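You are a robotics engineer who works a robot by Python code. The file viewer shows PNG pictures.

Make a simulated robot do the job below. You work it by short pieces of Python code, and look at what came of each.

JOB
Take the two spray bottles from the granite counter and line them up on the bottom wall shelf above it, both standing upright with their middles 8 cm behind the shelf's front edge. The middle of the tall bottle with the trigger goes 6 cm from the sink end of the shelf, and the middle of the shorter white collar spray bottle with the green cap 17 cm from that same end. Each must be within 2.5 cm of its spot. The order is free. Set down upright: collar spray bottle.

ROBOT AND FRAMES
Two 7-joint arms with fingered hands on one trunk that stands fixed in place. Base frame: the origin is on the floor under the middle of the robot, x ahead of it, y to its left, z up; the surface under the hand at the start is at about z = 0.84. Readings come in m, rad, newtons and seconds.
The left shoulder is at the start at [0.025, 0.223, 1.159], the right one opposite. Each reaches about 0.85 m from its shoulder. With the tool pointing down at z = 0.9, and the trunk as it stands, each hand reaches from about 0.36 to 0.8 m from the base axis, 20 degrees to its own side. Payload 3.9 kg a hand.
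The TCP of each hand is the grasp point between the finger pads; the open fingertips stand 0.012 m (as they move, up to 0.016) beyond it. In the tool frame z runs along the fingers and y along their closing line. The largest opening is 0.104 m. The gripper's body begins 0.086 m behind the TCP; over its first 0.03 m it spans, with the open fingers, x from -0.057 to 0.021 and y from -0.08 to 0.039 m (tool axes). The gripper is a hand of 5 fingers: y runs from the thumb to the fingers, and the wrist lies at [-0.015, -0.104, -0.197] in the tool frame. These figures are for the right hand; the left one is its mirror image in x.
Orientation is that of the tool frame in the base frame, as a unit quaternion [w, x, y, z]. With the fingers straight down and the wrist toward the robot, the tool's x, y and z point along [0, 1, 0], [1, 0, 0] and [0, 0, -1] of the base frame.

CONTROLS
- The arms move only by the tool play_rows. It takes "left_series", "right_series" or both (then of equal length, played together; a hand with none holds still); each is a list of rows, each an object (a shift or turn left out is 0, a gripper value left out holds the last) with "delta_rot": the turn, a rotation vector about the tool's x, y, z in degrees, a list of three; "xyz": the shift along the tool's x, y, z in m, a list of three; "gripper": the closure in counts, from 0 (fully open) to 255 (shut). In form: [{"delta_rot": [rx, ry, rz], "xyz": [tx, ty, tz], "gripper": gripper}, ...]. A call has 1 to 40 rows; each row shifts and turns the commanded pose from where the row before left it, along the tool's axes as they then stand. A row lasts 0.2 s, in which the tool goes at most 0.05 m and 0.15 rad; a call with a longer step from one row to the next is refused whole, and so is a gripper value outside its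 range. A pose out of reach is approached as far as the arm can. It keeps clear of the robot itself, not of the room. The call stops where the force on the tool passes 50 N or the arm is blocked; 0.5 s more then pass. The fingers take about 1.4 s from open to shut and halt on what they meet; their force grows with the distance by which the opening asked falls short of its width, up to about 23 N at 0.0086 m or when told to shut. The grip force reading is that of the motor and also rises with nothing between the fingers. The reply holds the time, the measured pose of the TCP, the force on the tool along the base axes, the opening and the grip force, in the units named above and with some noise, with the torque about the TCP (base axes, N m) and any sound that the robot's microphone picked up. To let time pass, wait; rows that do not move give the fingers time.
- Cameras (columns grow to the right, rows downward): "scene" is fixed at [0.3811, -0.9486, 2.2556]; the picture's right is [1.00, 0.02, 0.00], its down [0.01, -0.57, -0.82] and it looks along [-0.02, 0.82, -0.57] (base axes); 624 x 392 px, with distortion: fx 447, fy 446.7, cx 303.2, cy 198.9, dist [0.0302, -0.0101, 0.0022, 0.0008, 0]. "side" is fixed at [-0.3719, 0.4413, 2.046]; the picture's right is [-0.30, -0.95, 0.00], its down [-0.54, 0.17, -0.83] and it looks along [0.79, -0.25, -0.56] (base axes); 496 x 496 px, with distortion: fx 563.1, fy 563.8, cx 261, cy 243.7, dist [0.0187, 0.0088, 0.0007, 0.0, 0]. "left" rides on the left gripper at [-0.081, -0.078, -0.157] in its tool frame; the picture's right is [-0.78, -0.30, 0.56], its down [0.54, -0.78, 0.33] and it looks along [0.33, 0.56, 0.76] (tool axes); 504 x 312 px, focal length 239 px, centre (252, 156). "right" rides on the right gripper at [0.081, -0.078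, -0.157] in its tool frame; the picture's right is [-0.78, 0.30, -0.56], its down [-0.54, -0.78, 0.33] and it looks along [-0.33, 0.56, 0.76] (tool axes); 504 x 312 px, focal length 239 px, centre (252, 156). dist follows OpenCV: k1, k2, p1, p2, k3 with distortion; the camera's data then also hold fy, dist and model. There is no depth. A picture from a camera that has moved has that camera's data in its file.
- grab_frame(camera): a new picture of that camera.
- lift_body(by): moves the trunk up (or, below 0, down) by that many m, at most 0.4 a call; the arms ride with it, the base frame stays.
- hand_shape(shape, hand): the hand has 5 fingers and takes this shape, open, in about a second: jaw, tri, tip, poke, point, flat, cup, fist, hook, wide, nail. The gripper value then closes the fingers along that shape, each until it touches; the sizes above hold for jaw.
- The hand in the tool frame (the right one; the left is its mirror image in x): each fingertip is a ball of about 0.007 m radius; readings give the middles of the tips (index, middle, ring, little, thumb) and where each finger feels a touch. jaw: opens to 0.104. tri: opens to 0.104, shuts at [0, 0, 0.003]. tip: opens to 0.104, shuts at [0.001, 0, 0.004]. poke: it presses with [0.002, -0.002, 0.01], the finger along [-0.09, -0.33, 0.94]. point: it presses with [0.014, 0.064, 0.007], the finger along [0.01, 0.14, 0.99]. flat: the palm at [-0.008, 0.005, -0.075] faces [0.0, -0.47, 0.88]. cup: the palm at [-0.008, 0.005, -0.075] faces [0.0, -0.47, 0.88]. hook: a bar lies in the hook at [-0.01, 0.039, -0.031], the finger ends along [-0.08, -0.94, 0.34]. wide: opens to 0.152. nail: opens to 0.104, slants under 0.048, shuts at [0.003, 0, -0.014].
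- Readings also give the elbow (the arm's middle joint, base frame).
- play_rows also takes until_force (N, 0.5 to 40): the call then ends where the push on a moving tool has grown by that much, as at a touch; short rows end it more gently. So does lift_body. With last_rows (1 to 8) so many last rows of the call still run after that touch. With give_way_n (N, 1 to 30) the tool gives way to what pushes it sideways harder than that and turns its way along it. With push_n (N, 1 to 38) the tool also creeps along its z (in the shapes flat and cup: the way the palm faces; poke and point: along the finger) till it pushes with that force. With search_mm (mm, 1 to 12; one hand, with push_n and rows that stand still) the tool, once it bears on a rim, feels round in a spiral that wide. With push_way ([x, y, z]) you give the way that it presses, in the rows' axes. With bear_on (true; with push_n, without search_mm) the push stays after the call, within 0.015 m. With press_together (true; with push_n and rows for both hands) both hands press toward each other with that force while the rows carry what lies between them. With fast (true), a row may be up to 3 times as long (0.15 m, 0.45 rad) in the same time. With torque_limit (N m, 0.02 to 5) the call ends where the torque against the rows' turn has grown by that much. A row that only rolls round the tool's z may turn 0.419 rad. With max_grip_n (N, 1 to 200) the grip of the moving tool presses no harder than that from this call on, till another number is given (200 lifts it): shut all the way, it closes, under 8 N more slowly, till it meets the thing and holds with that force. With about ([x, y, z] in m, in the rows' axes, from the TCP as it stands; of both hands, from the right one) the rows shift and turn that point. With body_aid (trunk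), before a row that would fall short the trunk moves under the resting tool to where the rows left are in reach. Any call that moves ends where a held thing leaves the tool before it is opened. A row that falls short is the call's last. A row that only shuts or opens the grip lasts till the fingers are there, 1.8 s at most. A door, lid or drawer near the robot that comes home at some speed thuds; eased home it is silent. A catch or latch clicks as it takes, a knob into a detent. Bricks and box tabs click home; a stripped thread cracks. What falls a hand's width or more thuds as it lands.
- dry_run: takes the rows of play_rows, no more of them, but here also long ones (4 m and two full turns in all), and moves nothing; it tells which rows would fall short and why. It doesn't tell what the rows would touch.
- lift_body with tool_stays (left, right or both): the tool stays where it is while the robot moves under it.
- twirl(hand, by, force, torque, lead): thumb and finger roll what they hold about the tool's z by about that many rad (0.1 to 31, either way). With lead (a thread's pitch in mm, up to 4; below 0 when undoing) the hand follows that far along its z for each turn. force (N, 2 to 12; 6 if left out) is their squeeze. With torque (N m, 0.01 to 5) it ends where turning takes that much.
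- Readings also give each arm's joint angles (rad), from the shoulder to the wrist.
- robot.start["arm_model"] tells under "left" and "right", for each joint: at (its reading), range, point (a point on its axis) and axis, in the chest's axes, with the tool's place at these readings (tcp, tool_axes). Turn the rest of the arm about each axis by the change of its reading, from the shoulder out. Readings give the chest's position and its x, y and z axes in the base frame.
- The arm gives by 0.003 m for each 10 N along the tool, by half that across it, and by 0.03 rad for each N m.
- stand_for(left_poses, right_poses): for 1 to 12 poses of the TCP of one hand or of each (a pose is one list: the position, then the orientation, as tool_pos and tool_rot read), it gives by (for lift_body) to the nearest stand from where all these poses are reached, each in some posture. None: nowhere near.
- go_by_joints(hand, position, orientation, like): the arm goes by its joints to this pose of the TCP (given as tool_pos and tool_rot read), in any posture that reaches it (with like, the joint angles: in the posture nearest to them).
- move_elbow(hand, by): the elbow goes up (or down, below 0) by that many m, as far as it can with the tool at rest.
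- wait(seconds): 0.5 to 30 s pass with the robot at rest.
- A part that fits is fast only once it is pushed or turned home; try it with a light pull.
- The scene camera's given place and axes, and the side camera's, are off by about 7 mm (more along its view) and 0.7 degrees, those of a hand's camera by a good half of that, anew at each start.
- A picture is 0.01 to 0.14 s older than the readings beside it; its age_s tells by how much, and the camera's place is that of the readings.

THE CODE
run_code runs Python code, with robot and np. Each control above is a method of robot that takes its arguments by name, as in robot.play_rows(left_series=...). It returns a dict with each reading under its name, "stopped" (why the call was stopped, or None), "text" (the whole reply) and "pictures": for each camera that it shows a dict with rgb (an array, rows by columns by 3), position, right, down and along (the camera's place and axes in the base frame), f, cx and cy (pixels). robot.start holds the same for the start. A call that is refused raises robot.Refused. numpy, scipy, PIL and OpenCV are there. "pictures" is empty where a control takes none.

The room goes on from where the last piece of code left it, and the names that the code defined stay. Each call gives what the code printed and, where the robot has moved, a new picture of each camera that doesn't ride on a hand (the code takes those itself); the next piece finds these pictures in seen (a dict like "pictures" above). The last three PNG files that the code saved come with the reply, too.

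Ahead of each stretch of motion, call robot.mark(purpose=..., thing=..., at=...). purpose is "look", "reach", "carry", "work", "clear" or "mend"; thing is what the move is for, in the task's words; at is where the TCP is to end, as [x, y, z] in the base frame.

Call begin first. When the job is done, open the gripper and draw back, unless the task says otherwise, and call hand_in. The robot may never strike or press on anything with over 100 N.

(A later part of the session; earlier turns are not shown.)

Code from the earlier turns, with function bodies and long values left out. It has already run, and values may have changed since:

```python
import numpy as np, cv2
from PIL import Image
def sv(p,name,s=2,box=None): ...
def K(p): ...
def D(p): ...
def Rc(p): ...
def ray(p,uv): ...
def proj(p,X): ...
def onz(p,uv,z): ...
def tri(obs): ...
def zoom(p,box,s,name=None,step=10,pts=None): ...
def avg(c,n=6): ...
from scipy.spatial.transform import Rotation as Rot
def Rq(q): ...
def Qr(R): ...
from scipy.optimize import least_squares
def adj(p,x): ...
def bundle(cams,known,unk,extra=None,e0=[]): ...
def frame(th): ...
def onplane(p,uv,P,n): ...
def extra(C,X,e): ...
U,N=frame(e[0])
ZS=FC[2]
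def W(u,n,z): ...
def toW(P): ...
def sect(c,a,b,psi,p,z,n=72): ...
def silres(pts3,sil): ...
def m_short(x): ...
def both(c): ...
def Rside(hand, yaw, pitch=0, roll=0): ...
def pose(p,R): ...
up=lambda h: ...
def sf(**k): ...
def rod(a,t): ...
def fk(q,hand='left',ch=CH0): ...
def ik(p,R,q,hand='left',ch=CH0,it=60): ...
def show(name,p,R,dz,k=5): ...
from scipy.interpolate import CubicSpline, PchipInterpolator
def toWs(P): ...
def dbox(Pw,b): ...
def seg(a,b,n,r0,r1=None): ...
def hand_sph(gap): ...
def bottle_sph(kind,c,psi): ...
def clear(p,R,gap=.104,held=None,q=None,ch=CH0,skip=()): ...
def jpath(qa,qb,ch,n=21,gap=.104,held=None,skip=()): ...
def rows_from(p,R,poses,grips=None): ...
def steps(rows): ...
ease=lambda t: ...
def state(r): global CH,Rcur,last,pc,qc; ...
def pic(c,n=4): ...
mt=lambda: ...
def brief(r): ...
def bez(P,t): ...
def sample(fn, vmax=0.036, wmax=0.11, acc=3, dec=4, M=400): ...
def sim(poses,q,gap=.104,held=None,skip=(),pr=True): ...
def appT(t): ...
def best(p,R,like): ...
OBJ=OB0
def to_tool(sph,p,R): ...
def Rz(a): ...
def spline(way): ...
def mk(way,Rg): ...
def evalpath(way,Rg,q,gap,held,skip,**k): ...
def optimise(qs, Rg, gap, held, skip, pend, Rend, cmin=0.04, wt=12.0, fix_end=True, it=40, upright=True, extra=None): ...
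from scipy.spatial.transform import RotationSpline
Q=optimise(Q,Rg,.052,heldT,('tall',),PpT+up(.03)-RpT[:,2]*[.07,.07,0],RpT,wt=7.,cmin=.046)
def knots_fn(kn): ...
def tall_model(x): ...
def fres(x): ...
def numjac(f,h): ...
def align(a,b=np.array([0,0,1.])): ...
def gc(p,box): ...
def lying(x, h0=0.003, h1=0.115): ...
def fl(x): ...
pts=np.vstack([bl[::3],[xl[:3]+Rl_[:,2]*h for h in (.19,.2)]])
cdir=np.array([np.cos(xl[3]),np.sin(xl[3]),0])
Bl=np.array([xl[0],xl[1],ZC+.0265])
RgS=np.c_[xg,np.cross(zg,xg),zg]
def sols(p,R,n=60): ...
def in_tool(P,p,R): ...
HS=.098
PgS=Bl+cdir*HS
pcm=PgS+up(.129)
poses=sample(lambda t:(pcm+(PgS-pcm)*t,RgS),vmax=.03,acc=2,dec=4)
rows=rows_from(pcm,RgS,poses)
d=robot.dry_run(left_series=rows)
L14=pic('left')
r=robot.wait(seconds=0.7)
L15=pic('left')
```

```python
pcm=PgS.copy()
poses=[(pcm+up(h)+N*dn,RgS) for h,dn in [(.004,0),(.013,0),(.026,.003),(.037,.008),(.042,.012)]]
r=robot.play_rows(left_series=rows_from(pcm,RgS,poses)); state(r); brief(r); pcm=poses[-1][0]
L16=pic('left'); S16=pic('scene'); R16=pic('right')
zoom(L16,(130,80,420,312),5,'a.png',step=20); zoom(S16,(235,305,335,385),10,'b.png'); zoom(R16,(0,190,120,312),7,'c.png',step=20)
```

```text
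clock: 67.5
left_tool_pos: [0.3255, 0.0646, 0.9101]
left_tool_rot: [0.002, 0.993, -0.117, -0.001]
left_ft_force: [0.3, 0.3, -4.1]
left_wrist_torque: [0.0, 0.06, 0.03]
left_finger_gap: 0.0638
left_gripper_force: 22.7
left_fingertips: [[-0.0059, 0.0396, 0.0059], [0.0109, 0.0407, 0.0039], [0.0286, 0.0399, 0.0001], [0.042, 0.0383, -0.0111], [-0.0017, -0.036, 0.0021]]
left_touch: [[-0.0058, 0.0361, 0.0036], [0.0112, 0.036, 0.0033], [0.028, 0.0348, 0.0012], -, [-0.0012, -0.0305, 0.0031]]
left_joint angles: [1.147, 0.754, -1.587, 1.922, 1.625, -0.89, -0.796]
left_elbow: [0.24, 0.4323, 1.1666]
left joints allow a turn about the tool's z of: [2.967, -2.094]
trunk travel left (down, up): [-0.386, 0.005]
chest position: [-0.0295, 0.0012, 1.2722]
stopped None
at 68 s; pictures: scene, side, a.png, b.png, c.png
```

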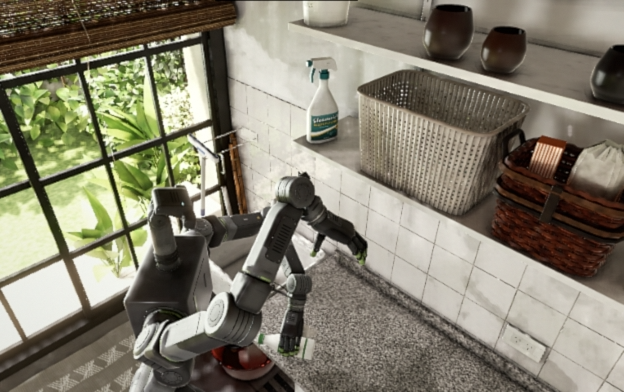

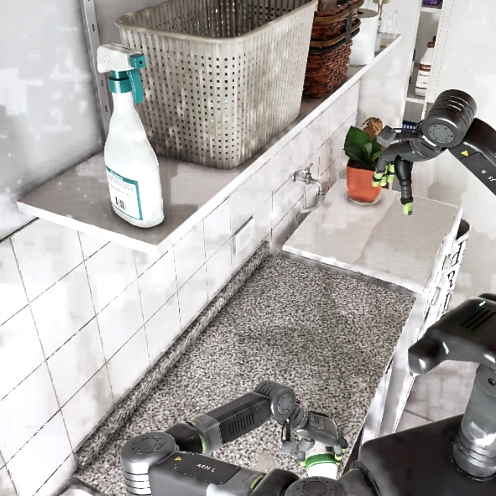

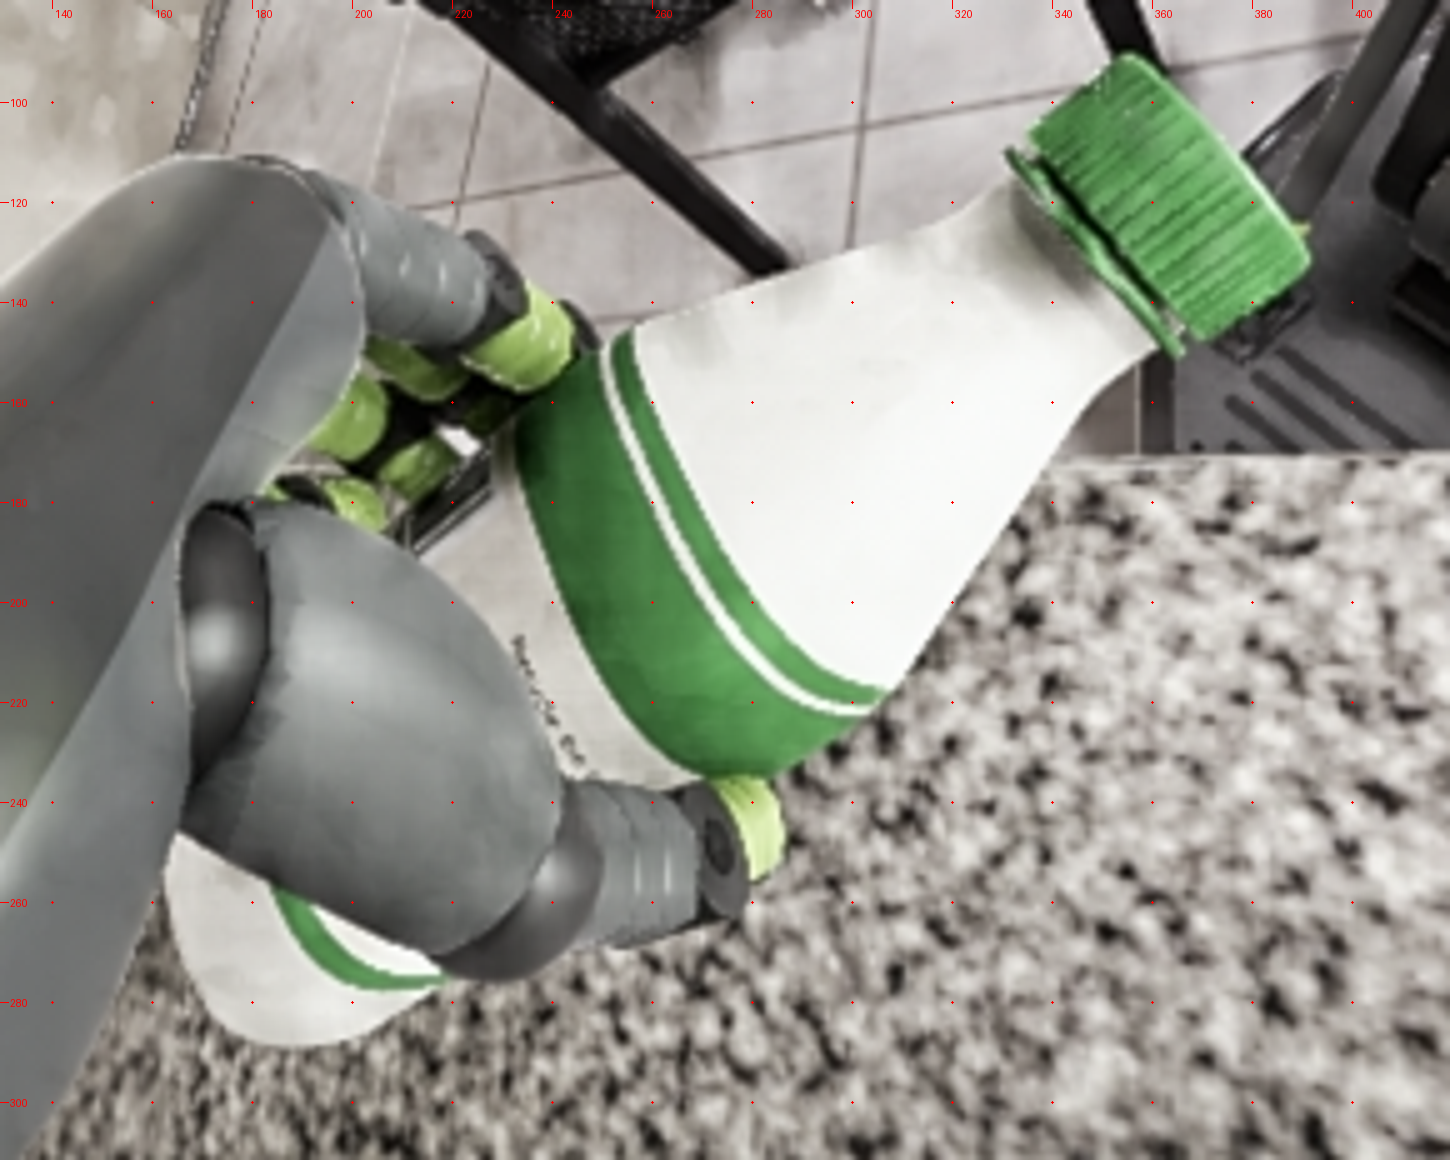

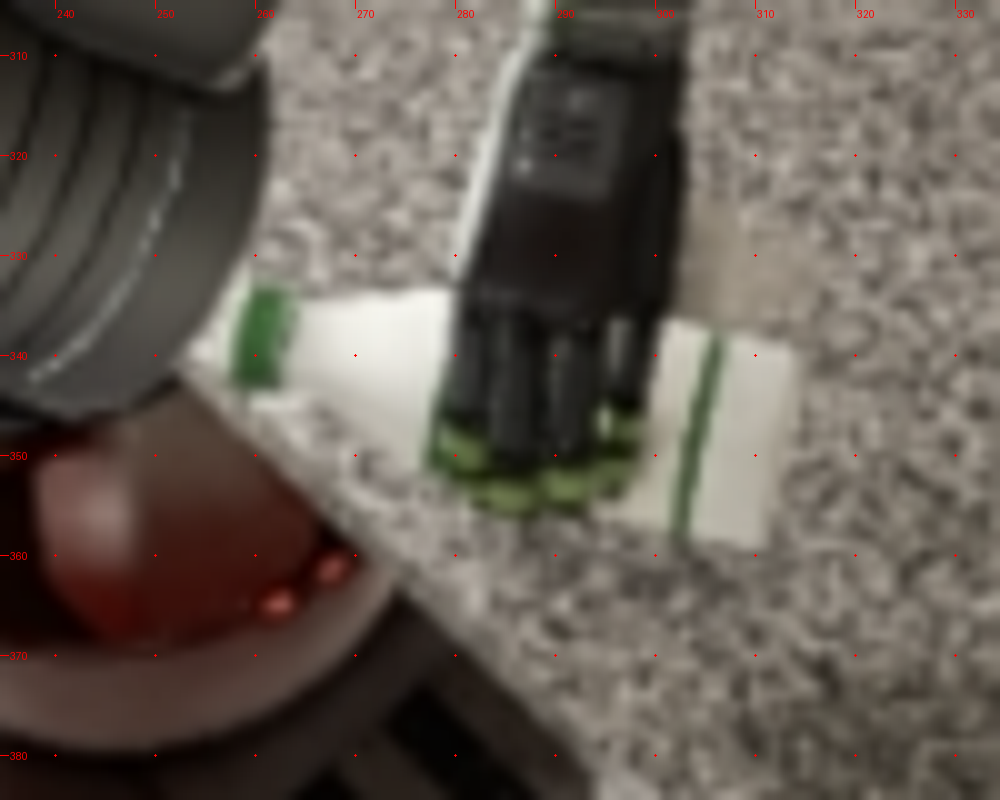

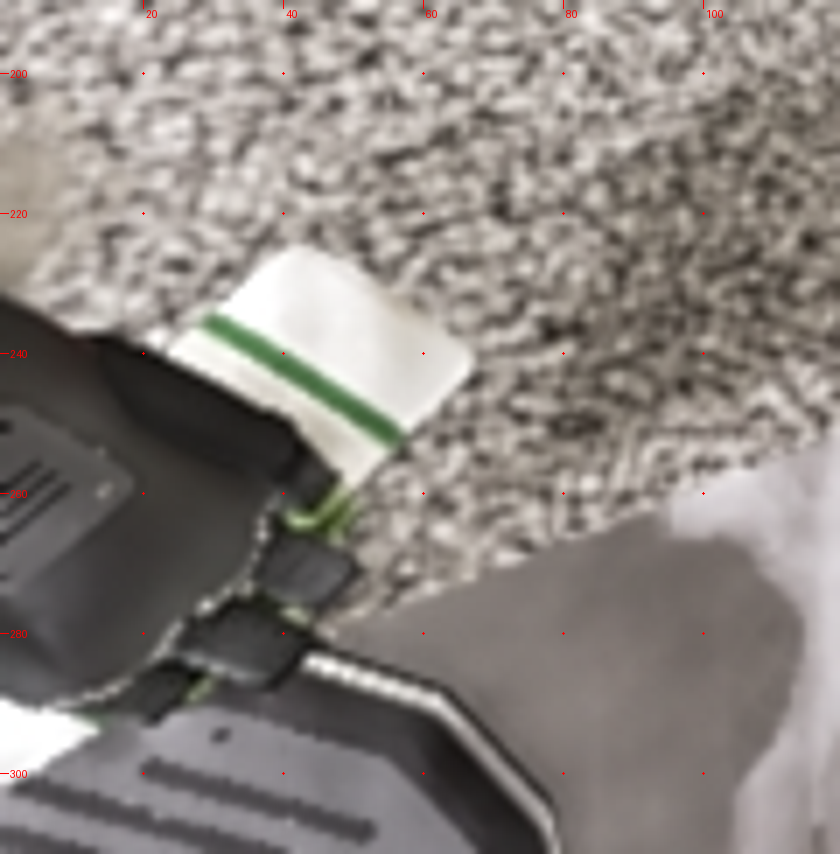

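```python
sp=[]
for h in [.025,.05,.075,.1,.12]: sp+=seg([HS-h,.002-.009,0],[HS-h,.002+.009,0],2,.0275)
sp+=seg([HS-.15,.003,-.003],[HS-.185,.004,-.005],3,.026,.019); sp+=seg([HS-.008,-.025,.005],[HS-.008,.025,.005],3,.01)+seg([HS-.008,0,-.012],[HS-.008,0,.022],2,.01)
heldS=np.array(sp)
OBJ['tall']=bottle_sph('tall',W(.057,.08,ZS),np.radians(24.2))
YS=38; RpS=Rside('left',YS,3); PpS=W(.171,.08,ZS+HS); zp=RpS[:,2]*[1,1,0]
preP=PpS+up(.028)-zp*.10
qE,e=ik(preP,RpS,[1.85,-.15,-.15,1.35,1.75,1.8,-1.55],ch=CH); print(qE,e)
qM=np.array([0.63,0.41,-0.88,2.25,2.4,1.6,-0.68])
init=[qc+(qM-qc)*t for t in np.linspace(0,1,7)]+[Q[i] for i in (4,5,6,7,8,9)]+[(Q[9]+qE)/2,qE]
upS=np.array([-1,0,-0.05]); upS/=np.linalg.norm(upS)
def ex(Qk,ks):
    r=[]
    for i in range(1,len(Qk)):
        w=np.interp(i,[3,7],[0,6]); r+=list(w*(ks[i][1]@upS-[0,0,1]))
        r.append(40*max(0,-.2-toW(ks[i][0])[1]))
    r+=list(2.5*np.diff([k[1].ravel() for k in ks],axis=0).ravel()*.3)
    return r
Q3=optimise(init,RpS,.068,heldS,('short',),preP,RpS,cmin=.045,upright=False,extra=ex,it=80)
```

```text
[ 1.9096 -0.2701 -0.205   1.0862  1.6957  1.8794 -1.4287] 3.041148403911592e-06
[ 0.203 -0.227  0.911] yaw -155 tilt 86.9 [ 1.15  0.75 -1.59  1.92  1.62 -0.89 -0.8 ] 0.038
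[ 0.246 -0.203  0.951] yaw -101 tilt 76.2 [ 1.    0.9  -1.44  1.9   1.88 -0.51 -0.67] 0.064
[ 0.286 -0.185  0.993] yaw -90 tilt 56.4 [ 0.83  0.93 -1.32  1.92  2.14 -0.13 -0.56] 0.081
[ 0.322 -0.17   1.038] yaw -78 tilt 33.5 [ 0.68  0.85 -1.21  1.98  2.37  0.26 -0.47] 0.102
[ 0.352 -0.158  1.085] yaw -65 tilt 13.0 [ 0.59  0.69 -1.09  2.06  2.55  0.64 -0.44] 0.142
[ 0.374 -0.147  1.138] yaw -53 tilt 2.9 [ 0.59  0.49 -1.    2.1   2.64  0.98 -0.51] 0.132
[ 0.388 -0.136  1.196] yaw -43 tilt 1.4 [ 0.66  0.28 -0.91  2.1   2.65  1.27 -0.66] 0.129
[ 0.395 -0.126  1.262] yaw -35 tilt 0.6 [ 0.78  0.11 -0.83  2.07  2.65  1.48 -0.82] 0.149
[ 0.394 -0.117  1.332] yaw -31 tilt 0.0 [ 0.93 -0.03 -0.73  2.02  2.64  1.62 -0.97] 0.109
[ 0.384 -0.109  1.405] yaw -27 tilt 0.0 [ 1.09 -0.13 -0.61  1.96  2.65  1.72 -1.11] 0.096
[ 0.366 -0.101  1.478] yaw -25 tilt 0.9 [ 1.27 -0.19 -0.5   1.88  2.66  1.79 -1.23] 0.062
[ 0.336 -0.093  1.549] yaw -22 tilt 2.9 [ 1.44 -0.22 -0.4   1.8   2.63  1.83 -1.33] 0.045
[ 0.292 -0.084  1.613] yaw -11 tilt 4.5 [ 1.62 -0.26 -0.34  1.67  2.45  1.87 -1.43] 0.044
[ 0.231 -0.067  1.66 ] yaw 10 tilt 3.6 [ 1.79 -0.29 -0.3   1.45  2.1   1.91 -1.49] 0.038
[ 0.159 -0.019  1.685] yaw 38 tilt 0.0 [ 1.91 -0.26 -0.22  1.09  1.71  1.89 -1.43] 0.008
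at 68 s; pictures: none, as the robot has not moved
```

```python
print(clear(preP,RpS,.068,heldS,Q3[-1],CH,('short',))[:4])
pr_,Rr_=np.array(last['right_tool_pos']),Rq(last['right_tool_rot']); dR=np.array([-.02,-.12,-.05])
OBJ['rightarm']=OBJ['rightarm']+np.r_[dR,0]
Q3=optimise(Q3,RpS,.068,heldS,('short',),preP,RpS,cmin=.048,upright=False,extra=ex,it=80)
def knots_fn(kn):
    P=np.array([k[0] for k in kn]); Rr=Rot.from_matrix([k[1] for k in kn])
    d=np.r_[0,np.cumsum(np.linalg.norm(np.diff(P,axis=0),axis=1)+.2*(Rr[:-1].inv()*Rr[1:]).magnitude())]; d/=d[-1]
    sp=PchipInterpolator(d,toWs(P)); rs=RotationSpline(d,Rr)
    return lambda t:(W(*sp(t)),rs(t).as_matrix())
kn=[(pcm,RgS)]+[fk(q,ch=CH)[:2] for q in Q3[1:-1]]+[(preP,RpS)]
posesE=sample(knots_fn(kn),vmax=.045,wmax=.135,acc=3,dec=3); qe=sim(posesE,qc,.068,heldS,('short',)); print(len(posesE))
print(robot.dry_run(left_series=rows_from(pcm,RgS,posesE[:40]))['text'])
```

```text
[(0.008, 'arm-rightarm'), (0.016, 'hand-rightarm'), (0.025, 'held-shelf'), (0.037, 'held-basket_hi')]
[ 0.203 -0.227  0.911] yaw -155 tilt 86.9 [ 1.15  0.75 -1.59  1.92  1.62 -0.89 -0.8 ] 0.038
[ 0.246 -0.203  0.951] yaw -101 tilt 76.1 [ 1.    0.9  -1.44  1.89  1.88 -0.52 -0.68] 0.063
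[ 0.286 -0.185  0.993] yaw -90 tilt 56.3 [ 0.82  0.93 -1.31  1.92  2.14 -0.14 -0.56] 0.080
[ 0.321 -0.17   1.037] yaw -78 tilt 33.4 [ 0.67  0.85 -1.2   1.98  2.37  0.25 -0.48] 0.101
[ 0.351 -0.158  1.084] yaw -66 tilt 12.9 [ 0.58  0.69 -1.08  2.06  2.55  0.62 -0.44] 0.141
[ 0.373 -0.147  1.136] yaw -53 tilt 2.9 [ 0.58  0.49 -0.99  2.1   2.64  0.97 -0.51] 0.130
[ 0.387 -0.137  1.194] yaw -43 tilt 1.4 [ 0.65  0.29 -0.91  2.11  2.65  1.25 -0.66] 0.126
[ 0.395 -0.128  1.259] yaw -36 tilt 0.6 [ 0.77  0.11 -0.82  2.08  2.65  1.47 -0.82] 0.147
[ 0.394 -0.119  1.33 ] yaw -31 tilt 0.0 [ 0.92 -0.03 -0.73  2.02  2.64  1.62 -0.97] 0.149
[ 0.386 -0.111  1.403] yaw -28 tilt 0.1 [ 1.09 -0.13 -0.62  1.96  2.65  1.72 -1.1 ] 0.099
[ 0.369 -0.103  1.477] yaw -25 tilt 0.9 [ 1.27 -0.19 -0.51  1.88  2.66  1.79 -1.22] 0.072
[ 0.339 -0.096  1.549] yaw -22 tilt 2.9 [ 1.45 -0.22 -0.41  1.79  2.62  1.83 -1.32] 0.048
[ 0.294 -0.087  1.613] yaw -11 tilt 4.7 [ 1.62 -0.26 -0.35  1.67  2.44  1.88 -1.42] 0.047
[ 0.232 -0.07   1.661] yaw 10 tilt 3.8 [ 1.79 -0.29 -0.31  1.44  2.1   1.91 -1.48] 0.041
[ 0.159 -0.019  1.685] yaw 38 tilt 0.0 [ 1.91 -0.26 -0.22  1.09  1.71  1.89 -1.43] 0.025
[ 0.208 -0.224  0.91 ] [ 1.14  0.76 -1.58  1.9   1.64 -0.88 -0.81] 0.000 [0.24 0.43 1.17] [(0.038, 'held-counter'), (0.059, 'hand-counter')]
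[ 0.212 -0.222  0.914] [ 1.12  0.77 -1.56  1.9   1.67 -0.85 -0.8 ] 0.000 [0.23 0.44 1.17] [(0.041, 'held-counter'), (0.062, 'hand-counter')]
[ 0.217 -0.218  0.92 ] [ 1.1   0.8  -1.53  1.89  1.71 -0.8  -0.78] 0.000 [0.23 0.44 1.16] [(0.045, 'held-counter'), (0.066, 'hand-counter')]
[ 0.225 -0.214  0.929] [ 1.07  0.83 -1.5   1.89  1.76 -0.73 -0.75] 0.000 [0.22 0.45 1.16] [(0.051, 'held-counter'), (0.071, 'hand-counter')]
[ 0.233 -0.21   0.937] [ 1.04  0.86 -1.46  1.89  1.8  -0.66 -0.72] 0.000 [0.21 0.46 1.16] [(0.056, 'held-counter'), (0.076, 'hand-counter')]
[ 0.241 -0.206  0.945] [ 1.    0.88 -1.43  1.89  1.84 -0.58 -0.69] 0.000 [0.2  0.46 1.15] [(0.061, 'held-counter'), (0.082, 'hand-counter')]
[ 0.249 -0.202  0.954] [ 0.97  0.9  -1.41  1.9   1.89 -0.5  -0.66] 0.000 [0.19 0.47 1.15] [(0.065, 'held-counter'), (0.089, 'hand-counter')]
[ 0.257 -0.197  0.962] [ 0.93  0.92 -1.38  1.9   1.93 -0.42 -0.63] 0.000 [0.18 0.47 1.15] [(0.068, 'held-counter'), (0.095, 'hand-counter')]
[ 0.266 -0.194  0.971] [ 0.89  0.92 -1.35  1.9   1.98 -0.34 -0.59] 0.000 [0.18 0.47 1.14] [(0.072, 'held-counter'), (0.103, 'hand-counter')]
[ 0.274 -0.19   0.98 ] [ 0.85  0.93 -1.32  1.91  2.03 -0.26 -0.56] 0.000 [0.17 0.47 1.14] [(0.076, 'held-counter'), (0.11, 'arm-tap')]
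[ 0.283 -0.186  0.99 ] [ 0.81  0.92 -1.29  1.91  2.07 -0.18 -0.53] 0.000 [0.17 0.47 1.13] [(0.079, 'held-counter'), (0.111, 'arm-tap')]
[ 0.291 -0.182  0.999] [ 0.78  0.92 -1.28  1.93  2.11 -0.09 -0.49] 0.000 [0.16 0.47 1.12] [(0.082, 'held-counter'), (0.112, 'arm-tap')]
[ 0.3   -0.179  1.009] [ 0.76  0.91 -1.27  1.94  2.15  0.01 -0.44] 0.000 [0.16 0.47 1.12] [(0.086, 'held-counter'), (0.115, 'arm-tap')]
[ 0.308 -0.176  1.019] [ 0.75  0.9  -1.27  1.95  2.19  0.11 -0.4 ] 0.000 [0.16 0.47 1.12] [(0.09, 'held-counter'), (0.117, 'arm-tap')]
[ 0.316 -0.172  1.03 ] [ 0.74  0.88 -1.28  1.97  2.25  0.22 -0.37] 0.000 [0.16 0.46 1.11] [(0.097, 'held-counter'), (0.121, 'arm-tap')]
[ 0.325 -0.169  1.042] [ 0.73  0.85 -1.27  1.99  2.31  0.33 -0.35] 0.000 [0.17 0.46 1.1 ] [(0.104, 'held-counter'), (0.125, 'arm-tap')]
[ 0.333 -0.166  1.054] [ 0.72  0.82 -1.27  2.01  2.37  0.43 -0.32] 0.000 [0.17 0.45 1.1 ] [(0.113, 'held-counter'), (0.132, 'arm-tap')]
[ 0.341 -0.162  1.067] [ 0.71  0.79 -1.25  2.03  2.43  0.55 -0.31] 0.000 [0.17 0.44 1.09] [(0.124, 'held-counter'), (0.14, 'arm-tap')]
[ 0.35  -0.159  1.082] [ 0.7   0.74 -1.23  2.06  2.49  0.67 -0.3 ] 0.000 [0.18 0.43 1.08] [(0.139, 'held-counter'), (0.151, 'arm-tap')]
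[ 0.359 -0.155  1.1  ] [ 0.7   0.68 -1.21  2.08  2.55  0.81 -0.3 ] 0.000 [0.19 0.41 1.07] [(0.158, 'held-counter'), (0.165, 'arm-tap')]
[ 0.369 -0.15   1.124] [ 0.72  0.6  -1.18  2.1   2.61  0.97 -0.33] 0.000 [0.2  0.39 1.07] [(0.166, 'arm-counter'), (0.183, 'held-counter')]
[ 0.379 -0.143  1.158] [ 0.77  0.49 -1.14  2.11  2.66  1.17 -0.38] 0.000 [0.22 0.36 1.06] [(0.164, 'arm-counter'), (0.215, 'arm-tap')]
[ 0.388 -0.136  1.2  ] [ 0.85  0.38 -1.1   2.11  2.71  1.38 -0.47] 0.000 [0.25 0.33 1.07] [(0.173, 'arm-counter'), (0.246, 'held-rightarm')]
[ 0.394 -0.13   1.243] [ 0.94  0.29 -1.05  2.08  2.76  1.53 -0.55] 0.000 [0.27 0.3  1.09] [(0.192, 'arm-counter'), (0.225, 'held-rightarm')]
[ 0.395 -0.124  1.287] [ 1.03  0.22 -1.    2.06  2.8   1.65 -0.62] 0.000 [0.29 0.28 1.12] [(0.185, 'held-shelf'), (0.21, 'held-basket_lo')]
[ 0.394 -0.119  1.331] [ 1.13  0.17 -0.95  2.02  2.85  1.74 -0.69] 0.000 [0.31 0.26 1.14] [(0.148, 'held-shelf'), (0.173, 'held-basket_lo')]
[ 0.391 -0.114  1.374] [ 1.21  0.11 -0.87  1.98  2.86  1.79 -0.78] 0.000 [0.32 0.24 1.17] [(0.116, 'held-shelf'), (0.14, 'held-basket_lo')]
[ 0.384 -0.109  1.417] [ 1.27  0.04 -0.77  1.94  2.86  1.83 -0.88] 0.000 [0.33 0.22 1.19] [(0.092, 'held-shelf'), (0.114, 'held-basket_lo')]
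[ 0.374 -0.105  1.46 ] [ 1.35  0.   -0.7   1.9   2.86  1.86 -0.97] 0.000 [0.33 0.21 1.22] [(0.08, 'held-shelf'), (0.086, 'hand-shelf')]
[ 0.36  -0.101  1.502] [ 1.44 -0.03 -0.63  1.85  2.86  1.89 -1.04] 0.000 [0.34 0.2  1.24] [(0.057, 'hand-shelf'), (0.064, 'held-shelf')]
[ 0.343 -0.097  1.542] [ 1.53 -0.03 -0.59  1.8   2.86  1.92 -1.09] 0.000 [0.34 0.2  1.28] [(0.048, 'hand-shelf'), (0.059, 'held-shelf')]
[ 0.321 -0.092  1.58 ] [ 1.64 -0.03 -0.58  1.74  2.84  1.96 -1.12] 0.000 [0.33 0.2  1.31] [(0.046, 'hand-shelf'), (0.053, 'held-shelf')]
[ 0.295 -0.087  1.613] [ 1.72 -0.05 -0.56  1.67  2.73  2.01 -1.19] 0.000 [0.33 0.2  1.34] [(0.047, 'held-shelf'), (0.051, 'hand-shelf')]
[ 0.27  -0.082  1.635] [ 1.75 -0.14 -0.48  1.59  2.5   2.   -1.33] 0.000 [0.32 0.17 1.35] [(0.043, 'held-shelf'), (0.049, 'hand-basket_mid')]
[ 0.248 -0.076  1.652] [ 1.8  -0.18 -0.45  1.5   2.36  2.01 -1.38] 0.000 [0.32 0.16 1.36] [(0.041, 'held-shelf'), (0.048, 'hand-basket_mid')]
[ 0.228 -0.068  1.663] [ 1.84 -0.2  -0.43  1.42  2.22  2.01 -1.42] 0.000 [0.31 0.15 1.37] [(0.04, 'held-shelf'), (0.044, 'held-basket_hi')]
[ 0.207 -0.057  1.672] [ 1.87 -0.2  -0.42  1.33  2.11  2.01 -1.43] 0.000 [0.31 0.15 1.38] [(0.034, 'held-shelf'), (0.036, 'held-basket_hi')]
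[ 0.188 -0.044  1.679] [ 1.91 -0.19 -0.41  1.24  2.03  2.01 -1.43] 0.000 [0.31 0.16 1.4 ] [(0.029, 'held-shelf'), (0.031, 'held-basket_hi')]
[ 0.173 -0.032  1.683] [ 1.93 -0.17 -0.41  1.16  1.97  2.01 -1.42] 0.000 [0.3  0.16 1.4 ] [(0.026, 'held-shelf'), (0.03, 'held-basket_hi')]
[ 0.164 -0.024  1.684] [ 1.94 -0.16 -0.41  1.11  1.93  2.01 -1.4 ] 0.000 [0.3  0.16 1.41] [(0.025, 'held-shelf'), (0.034, 'held-basket_hi')]
[ 0.159 -0.019  1.685] [ 1.95 -0.15 -0.41  1.09  1.91  2.01 -1.4 ] 0.000 [0.3  0.17 1.41] [(0.025, 'held-shelf'), (0.037, 'held-basket_hi')]
41
every row is in reach
left fingertips at the last pose, as now bent (base frame): [[0.42, 0.273, 1.69], [0.417, 0.271, 1.673], [0.414, 0.269, 1.656], [0.405, 0.26, 1.643], [0.462, 0.209, 1.685]]
at 68 s; pictures: scene, side
```

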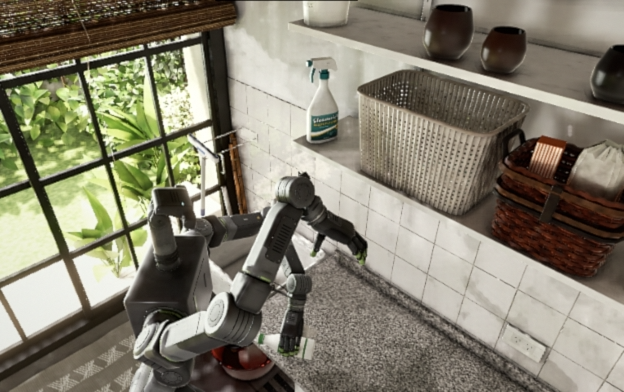

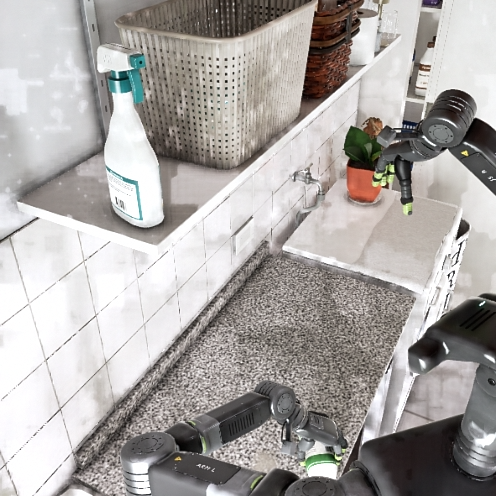

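```python
fnE=knots_fn(kn); tt=np.linspace(0,1,400); tA=tt[np.argmin([abs(fnE(t)[0][2]-1.14) for t in tt])]
posesE1=sample(lambda t:fnE(t*tA),vmax=.035,wmax=.12,acc=3,dec=3)
rows=rows_from(pcm,RgS,posesE1); d=robot.dry_run(left_series=rows); print(len(rows),d['text'])
robot.mark(purpose='mend',thing='collar spray bottle',at=[float(v) for v in posesE1[-1][0]])
if d['text'].startswith('every row'):
    r=robot.play_rows(left_series=rows); state(r); brief(r); pcm,Rcm=posesE1[-1]; print(pcm)
    L17=pic('left'); S17=pic('scene'); D17=pic('side'); R17=pic('right')
    u,v=proj(S17,pc)[0].astype(int); a=zoom(S17,(u-40,v-45,u+40,v+45),9)
    u,v=proj(D17,pc)[0].astype(int); b=zoom(D17,(u-60,v-67,u+60,v+68),6)
    Image.fromarray(np.hstack([np.array(a),np.array(b)])).save('b.png')
    zoom(L17,(130,80,420,312),5,'a.png',step=20); zoom(R17,(0,100,220,300),5,'c.png',step=20)
```

```text
26 every row is in reach
left fingertips at the last pose, as now bent (base frame): [[0.535, 0.02, 1.147], [0.534, 0.023, 1.13], [0.533, 0.026, 1.113], [0.524, 0.035, 1.1], [0.473, -0.023, 1.139]]
clock: 73.2
left_tool_pos: [0.5008, 0.002, 1.1388]
left_tool_rot: [0.628, 0.334, 0.639, -0.294]
left_ft_force: [-0.6, 0.0, -3.8]
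left_wrist_torque: [0.02, 0.01, 0.0]
left_finger_gap: 0.0628
left_gripper_force: 23.1
left_fingertips: [[-0.0057, 0.0393, 0.0062], [0.0104, 0.0394, 0.0041], [0.0278, 0.0395, 0.0004], [0.0421, 0.0403, -0.0115], [-0.0005, -0.0355, 0.0032]]
left_touch: [[-0.0049, 0.0363, 0.0041], [0.0111, 0.0346, 0.0043], [0.0276, 0.034, 0.0007], -, [-0.0002, -0.0305, 0.0028]]
left_joint angles: [0.74, 0.552, -1.162, 2.117, 2.641, 1.077, -0.353]
left_elbow: [0.2111, 0.3782, 1.0627]
left joints allow a turn about the tool's z of: [4.538, -0.175]
trunk travel left (down, up): [-0.386, 0.005]
chest position: [-0.0294, 0.0006, 1.2721]
stopped None
[0.4998 0.0012 1.1391]
at 73 s; pictures: scene, side, b.png, a.png, c.png
```

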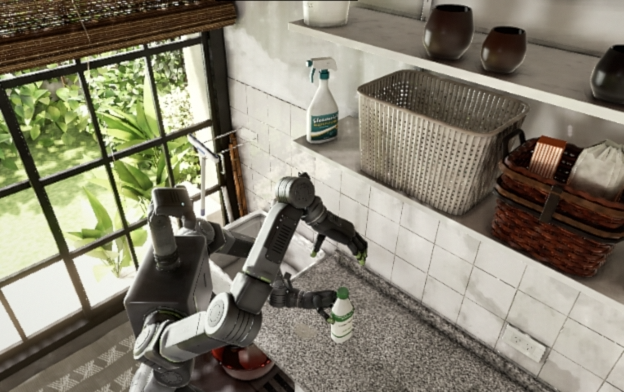

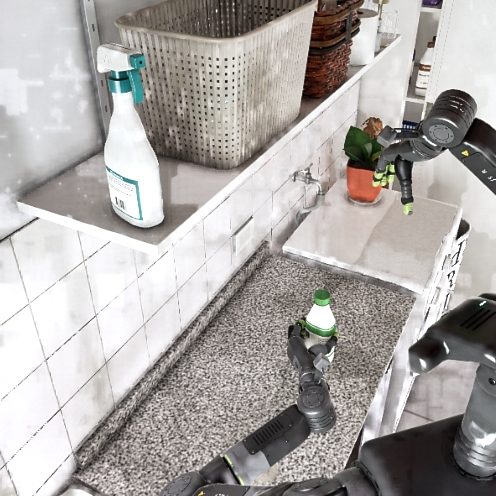

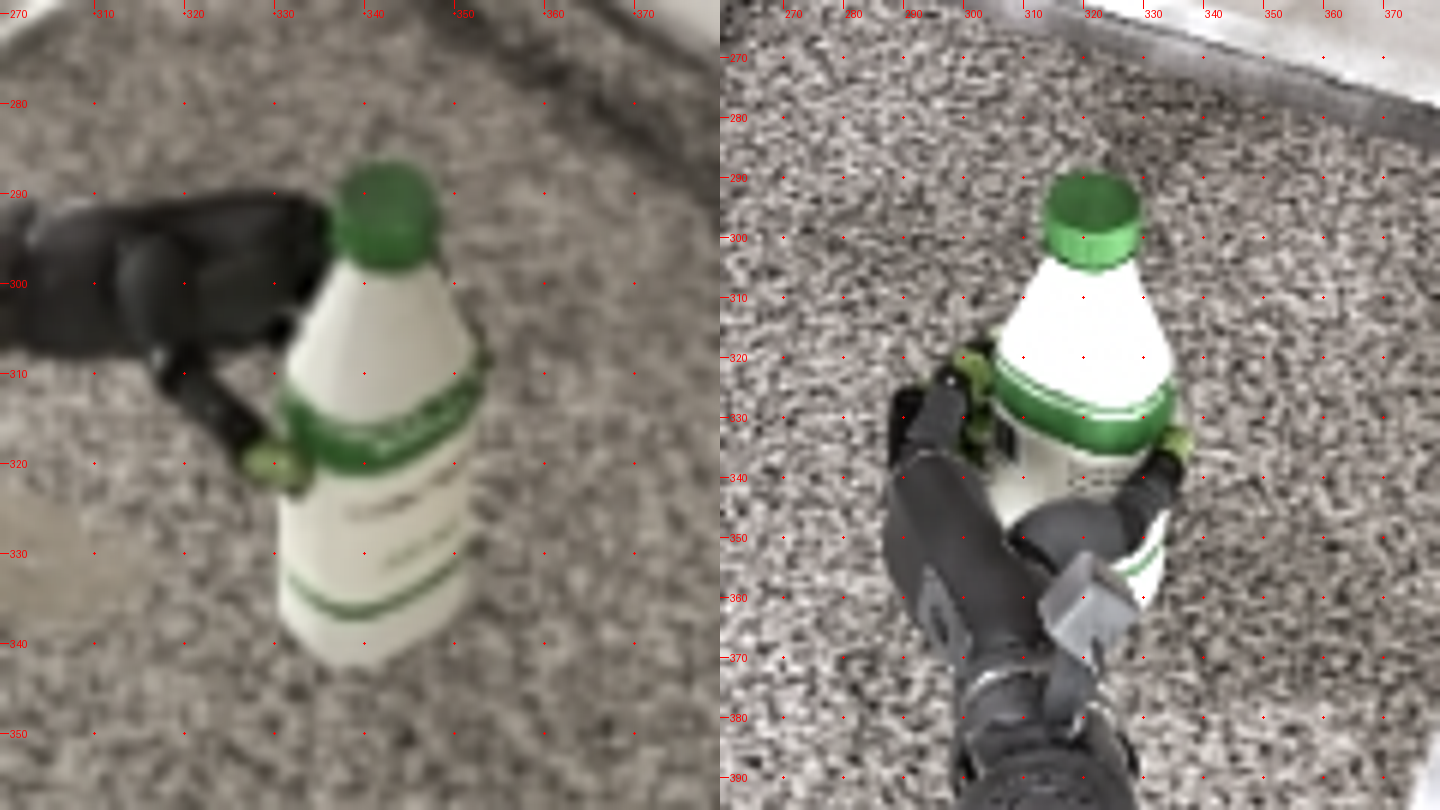

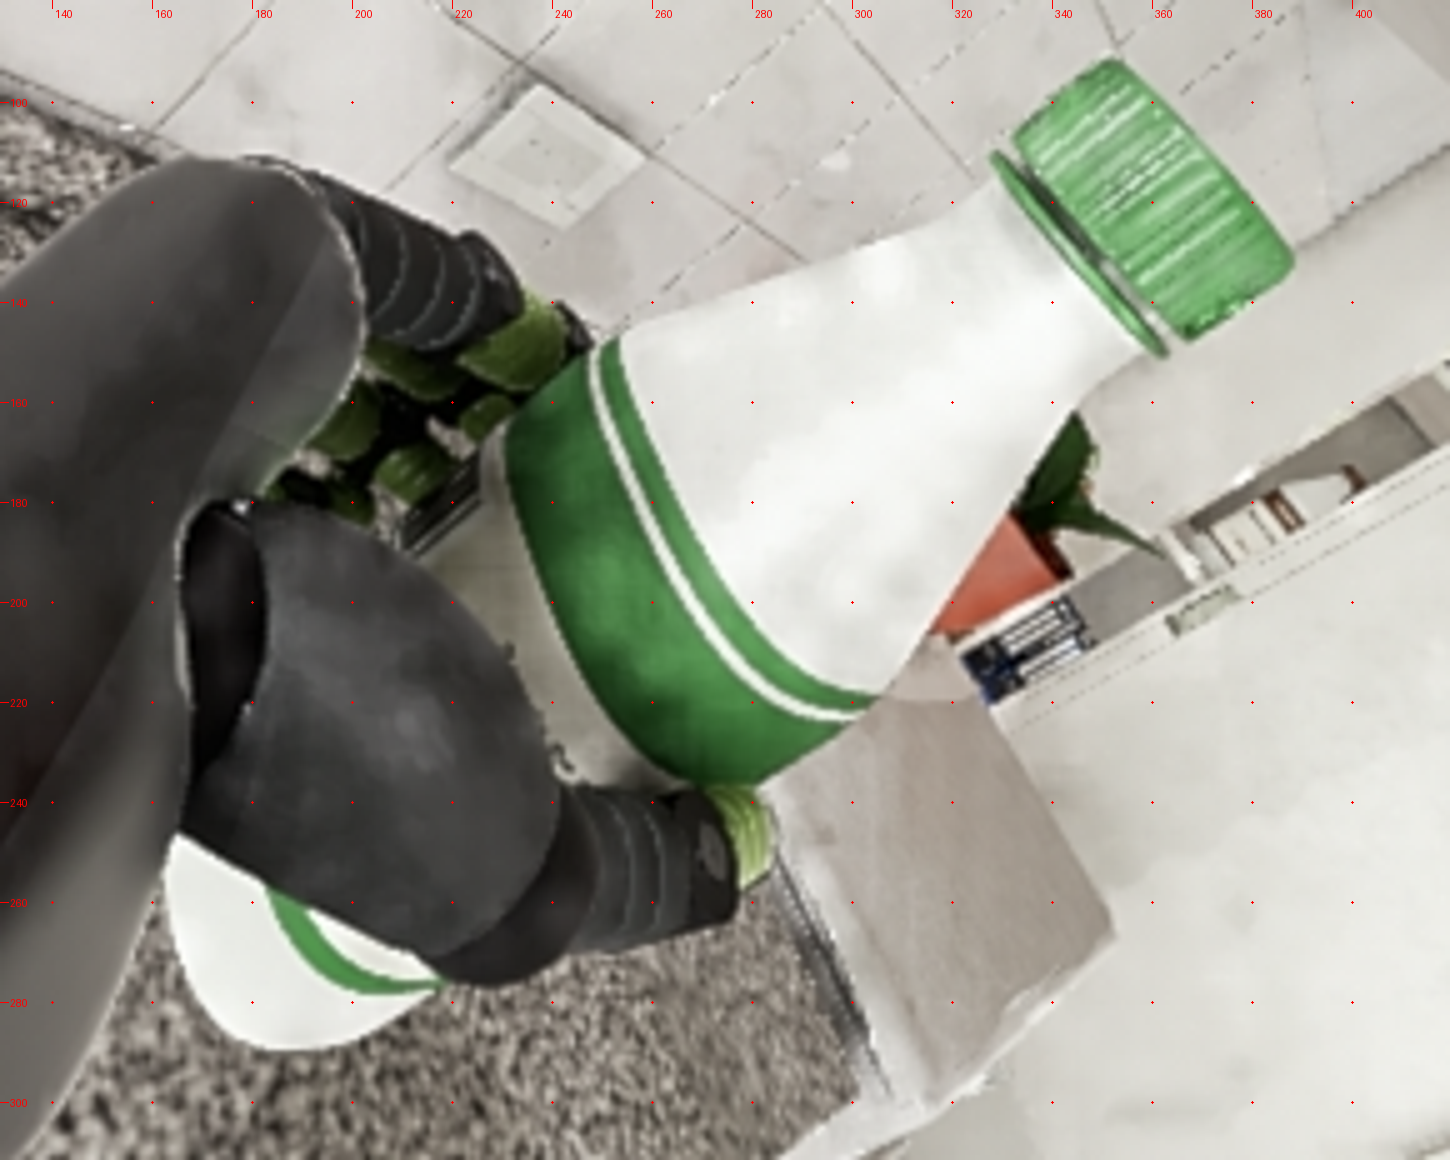

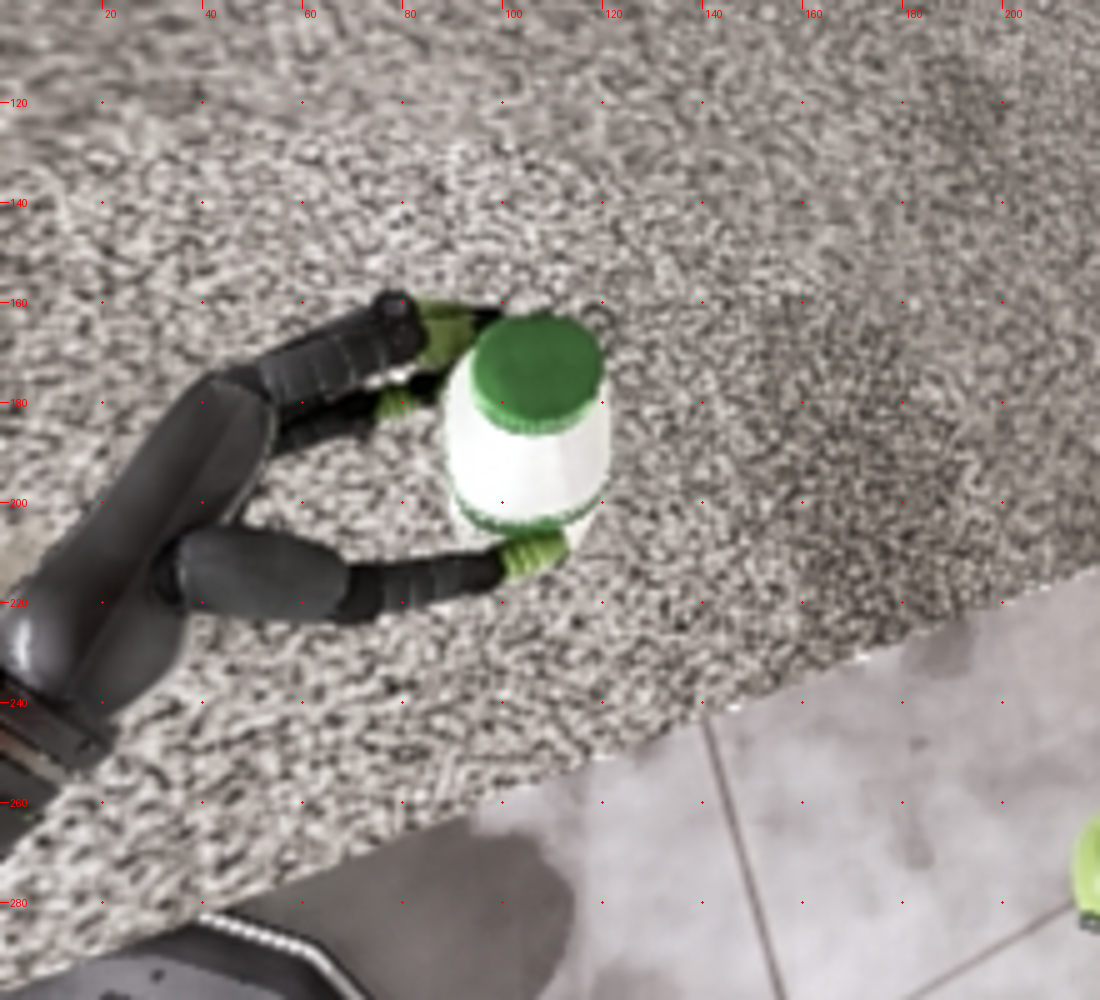

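```python
def short_model(x):
    R=Rot.from_rotvec([x[3],x[4],0]).as_matrix()@Rz(np.degrees(x[5]))
    body=np.vstack([sect([0,0],.0345*k,.026*k,0,2.62,h,60) for h,k in [(0,.93),(.005,1),(.118,1)]])
    cap=np.vstack([sect([0,0],x[6],x[6],0,2,h,40) for h in [.183,.1985]])
    return x[:3]+body@R.T,x[:3]+cap@R.T,x[:3]+R@[0,0,.1995],R
def fit_short(obs,x0):
    def f(x):
        b,c,top,R=short_model(x); r=[]
        for p,sb,sc,tp,w in obs:
            for pts3,sil in [(b,sb),(c,sc)]:
                if sil:
                    h=cv2.convexHull(proj(p,pts3).astype(np.float32)); r+=[w*cv2.pointPolygonTest(h,(float(u),float(v)),True) for u,v in sil]
            if tp: r+=list(w*1.5*(proj(p,top)[0]-tp))
        r.append((x[6]-.018)/.001)
        return np.array(r)
    s_=least_squares(f,x0,jac=numjac(f,[5e-4]*3+[3e-3]*3+[3e-4]),x_scale=[.01]*3+[.1]*3+[.003]); print(np.round(s_.fun,1)); return s_.x
obs=[(S17,[(330.6,326),(330.5,335),(334,340.8),(338.5,342.8),(345,340.6),(351.3,335),(352.3,322),(353.3,312)],[],(342.4,290.9),1),
(D17,[(305,322),(304.3,335),(303.6,342),(335.3,325),(333.6,352),(332.5,359)],[],(321.5,293.8),1),
(L17,[(162.6,254),(165,272),(173,284.6),(187,289.6),(201,286.5),(217,277.3),(283,236),(300,224),(233,161),(246,150.3)],[(333,106),(343,96),(351,91.3),(388.3,131.5),(379,141),(367,147.5),(371,108)],None,.6),
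(R17,[(88.3,187),(90,201),(121.3,189),(118,203)],[],(107.2,173),.8)]
xs=fit_short(obs,np.r_[pc+Rcur@[HS,0,0],0,0,np.radians(35),.018])
axS=short_model(xs)[3][:,2]; bS=Rcur.T@(xs[:3]-pc); upS=Rcur.T@axS; print('base in tool',bS,'axis in tool',upS,'world',axS,np.degrees(xs[5]),xs[6], 'long axis in tool',Rcur.T@short_model(xs)[3][:,0])
```

```text
[ 0.   0.1 -0.1 -0.4 -0.4 -0.6 -0.5 -1.   0.1 -1.1 -0.1 -0.3 -0.8 -0.3 -0.7 -0.8  0.1  0.3  0.3 -0.6 -0.7 -0.4  0.5  0.1 -0.2  0.4 -0.9 -0.6  0.1 -0.7  0.2
 -0.   0.2  0.7 -0.7  0.5  0.7  0.5 -0.5 -0.3 -1.2  0.2]
base in tool [ 0.0947 -0.0017  0.0102] axis in tool [-0.9951  0.0478 -0.0863] world [-0.0253  0.0402  0.9989] 36.58414155826369 0.01823969794783159 long axis in tool [0.0469 0.9988 0.013 ]
at 73 s; pictures: none, as the robot has not moved
```

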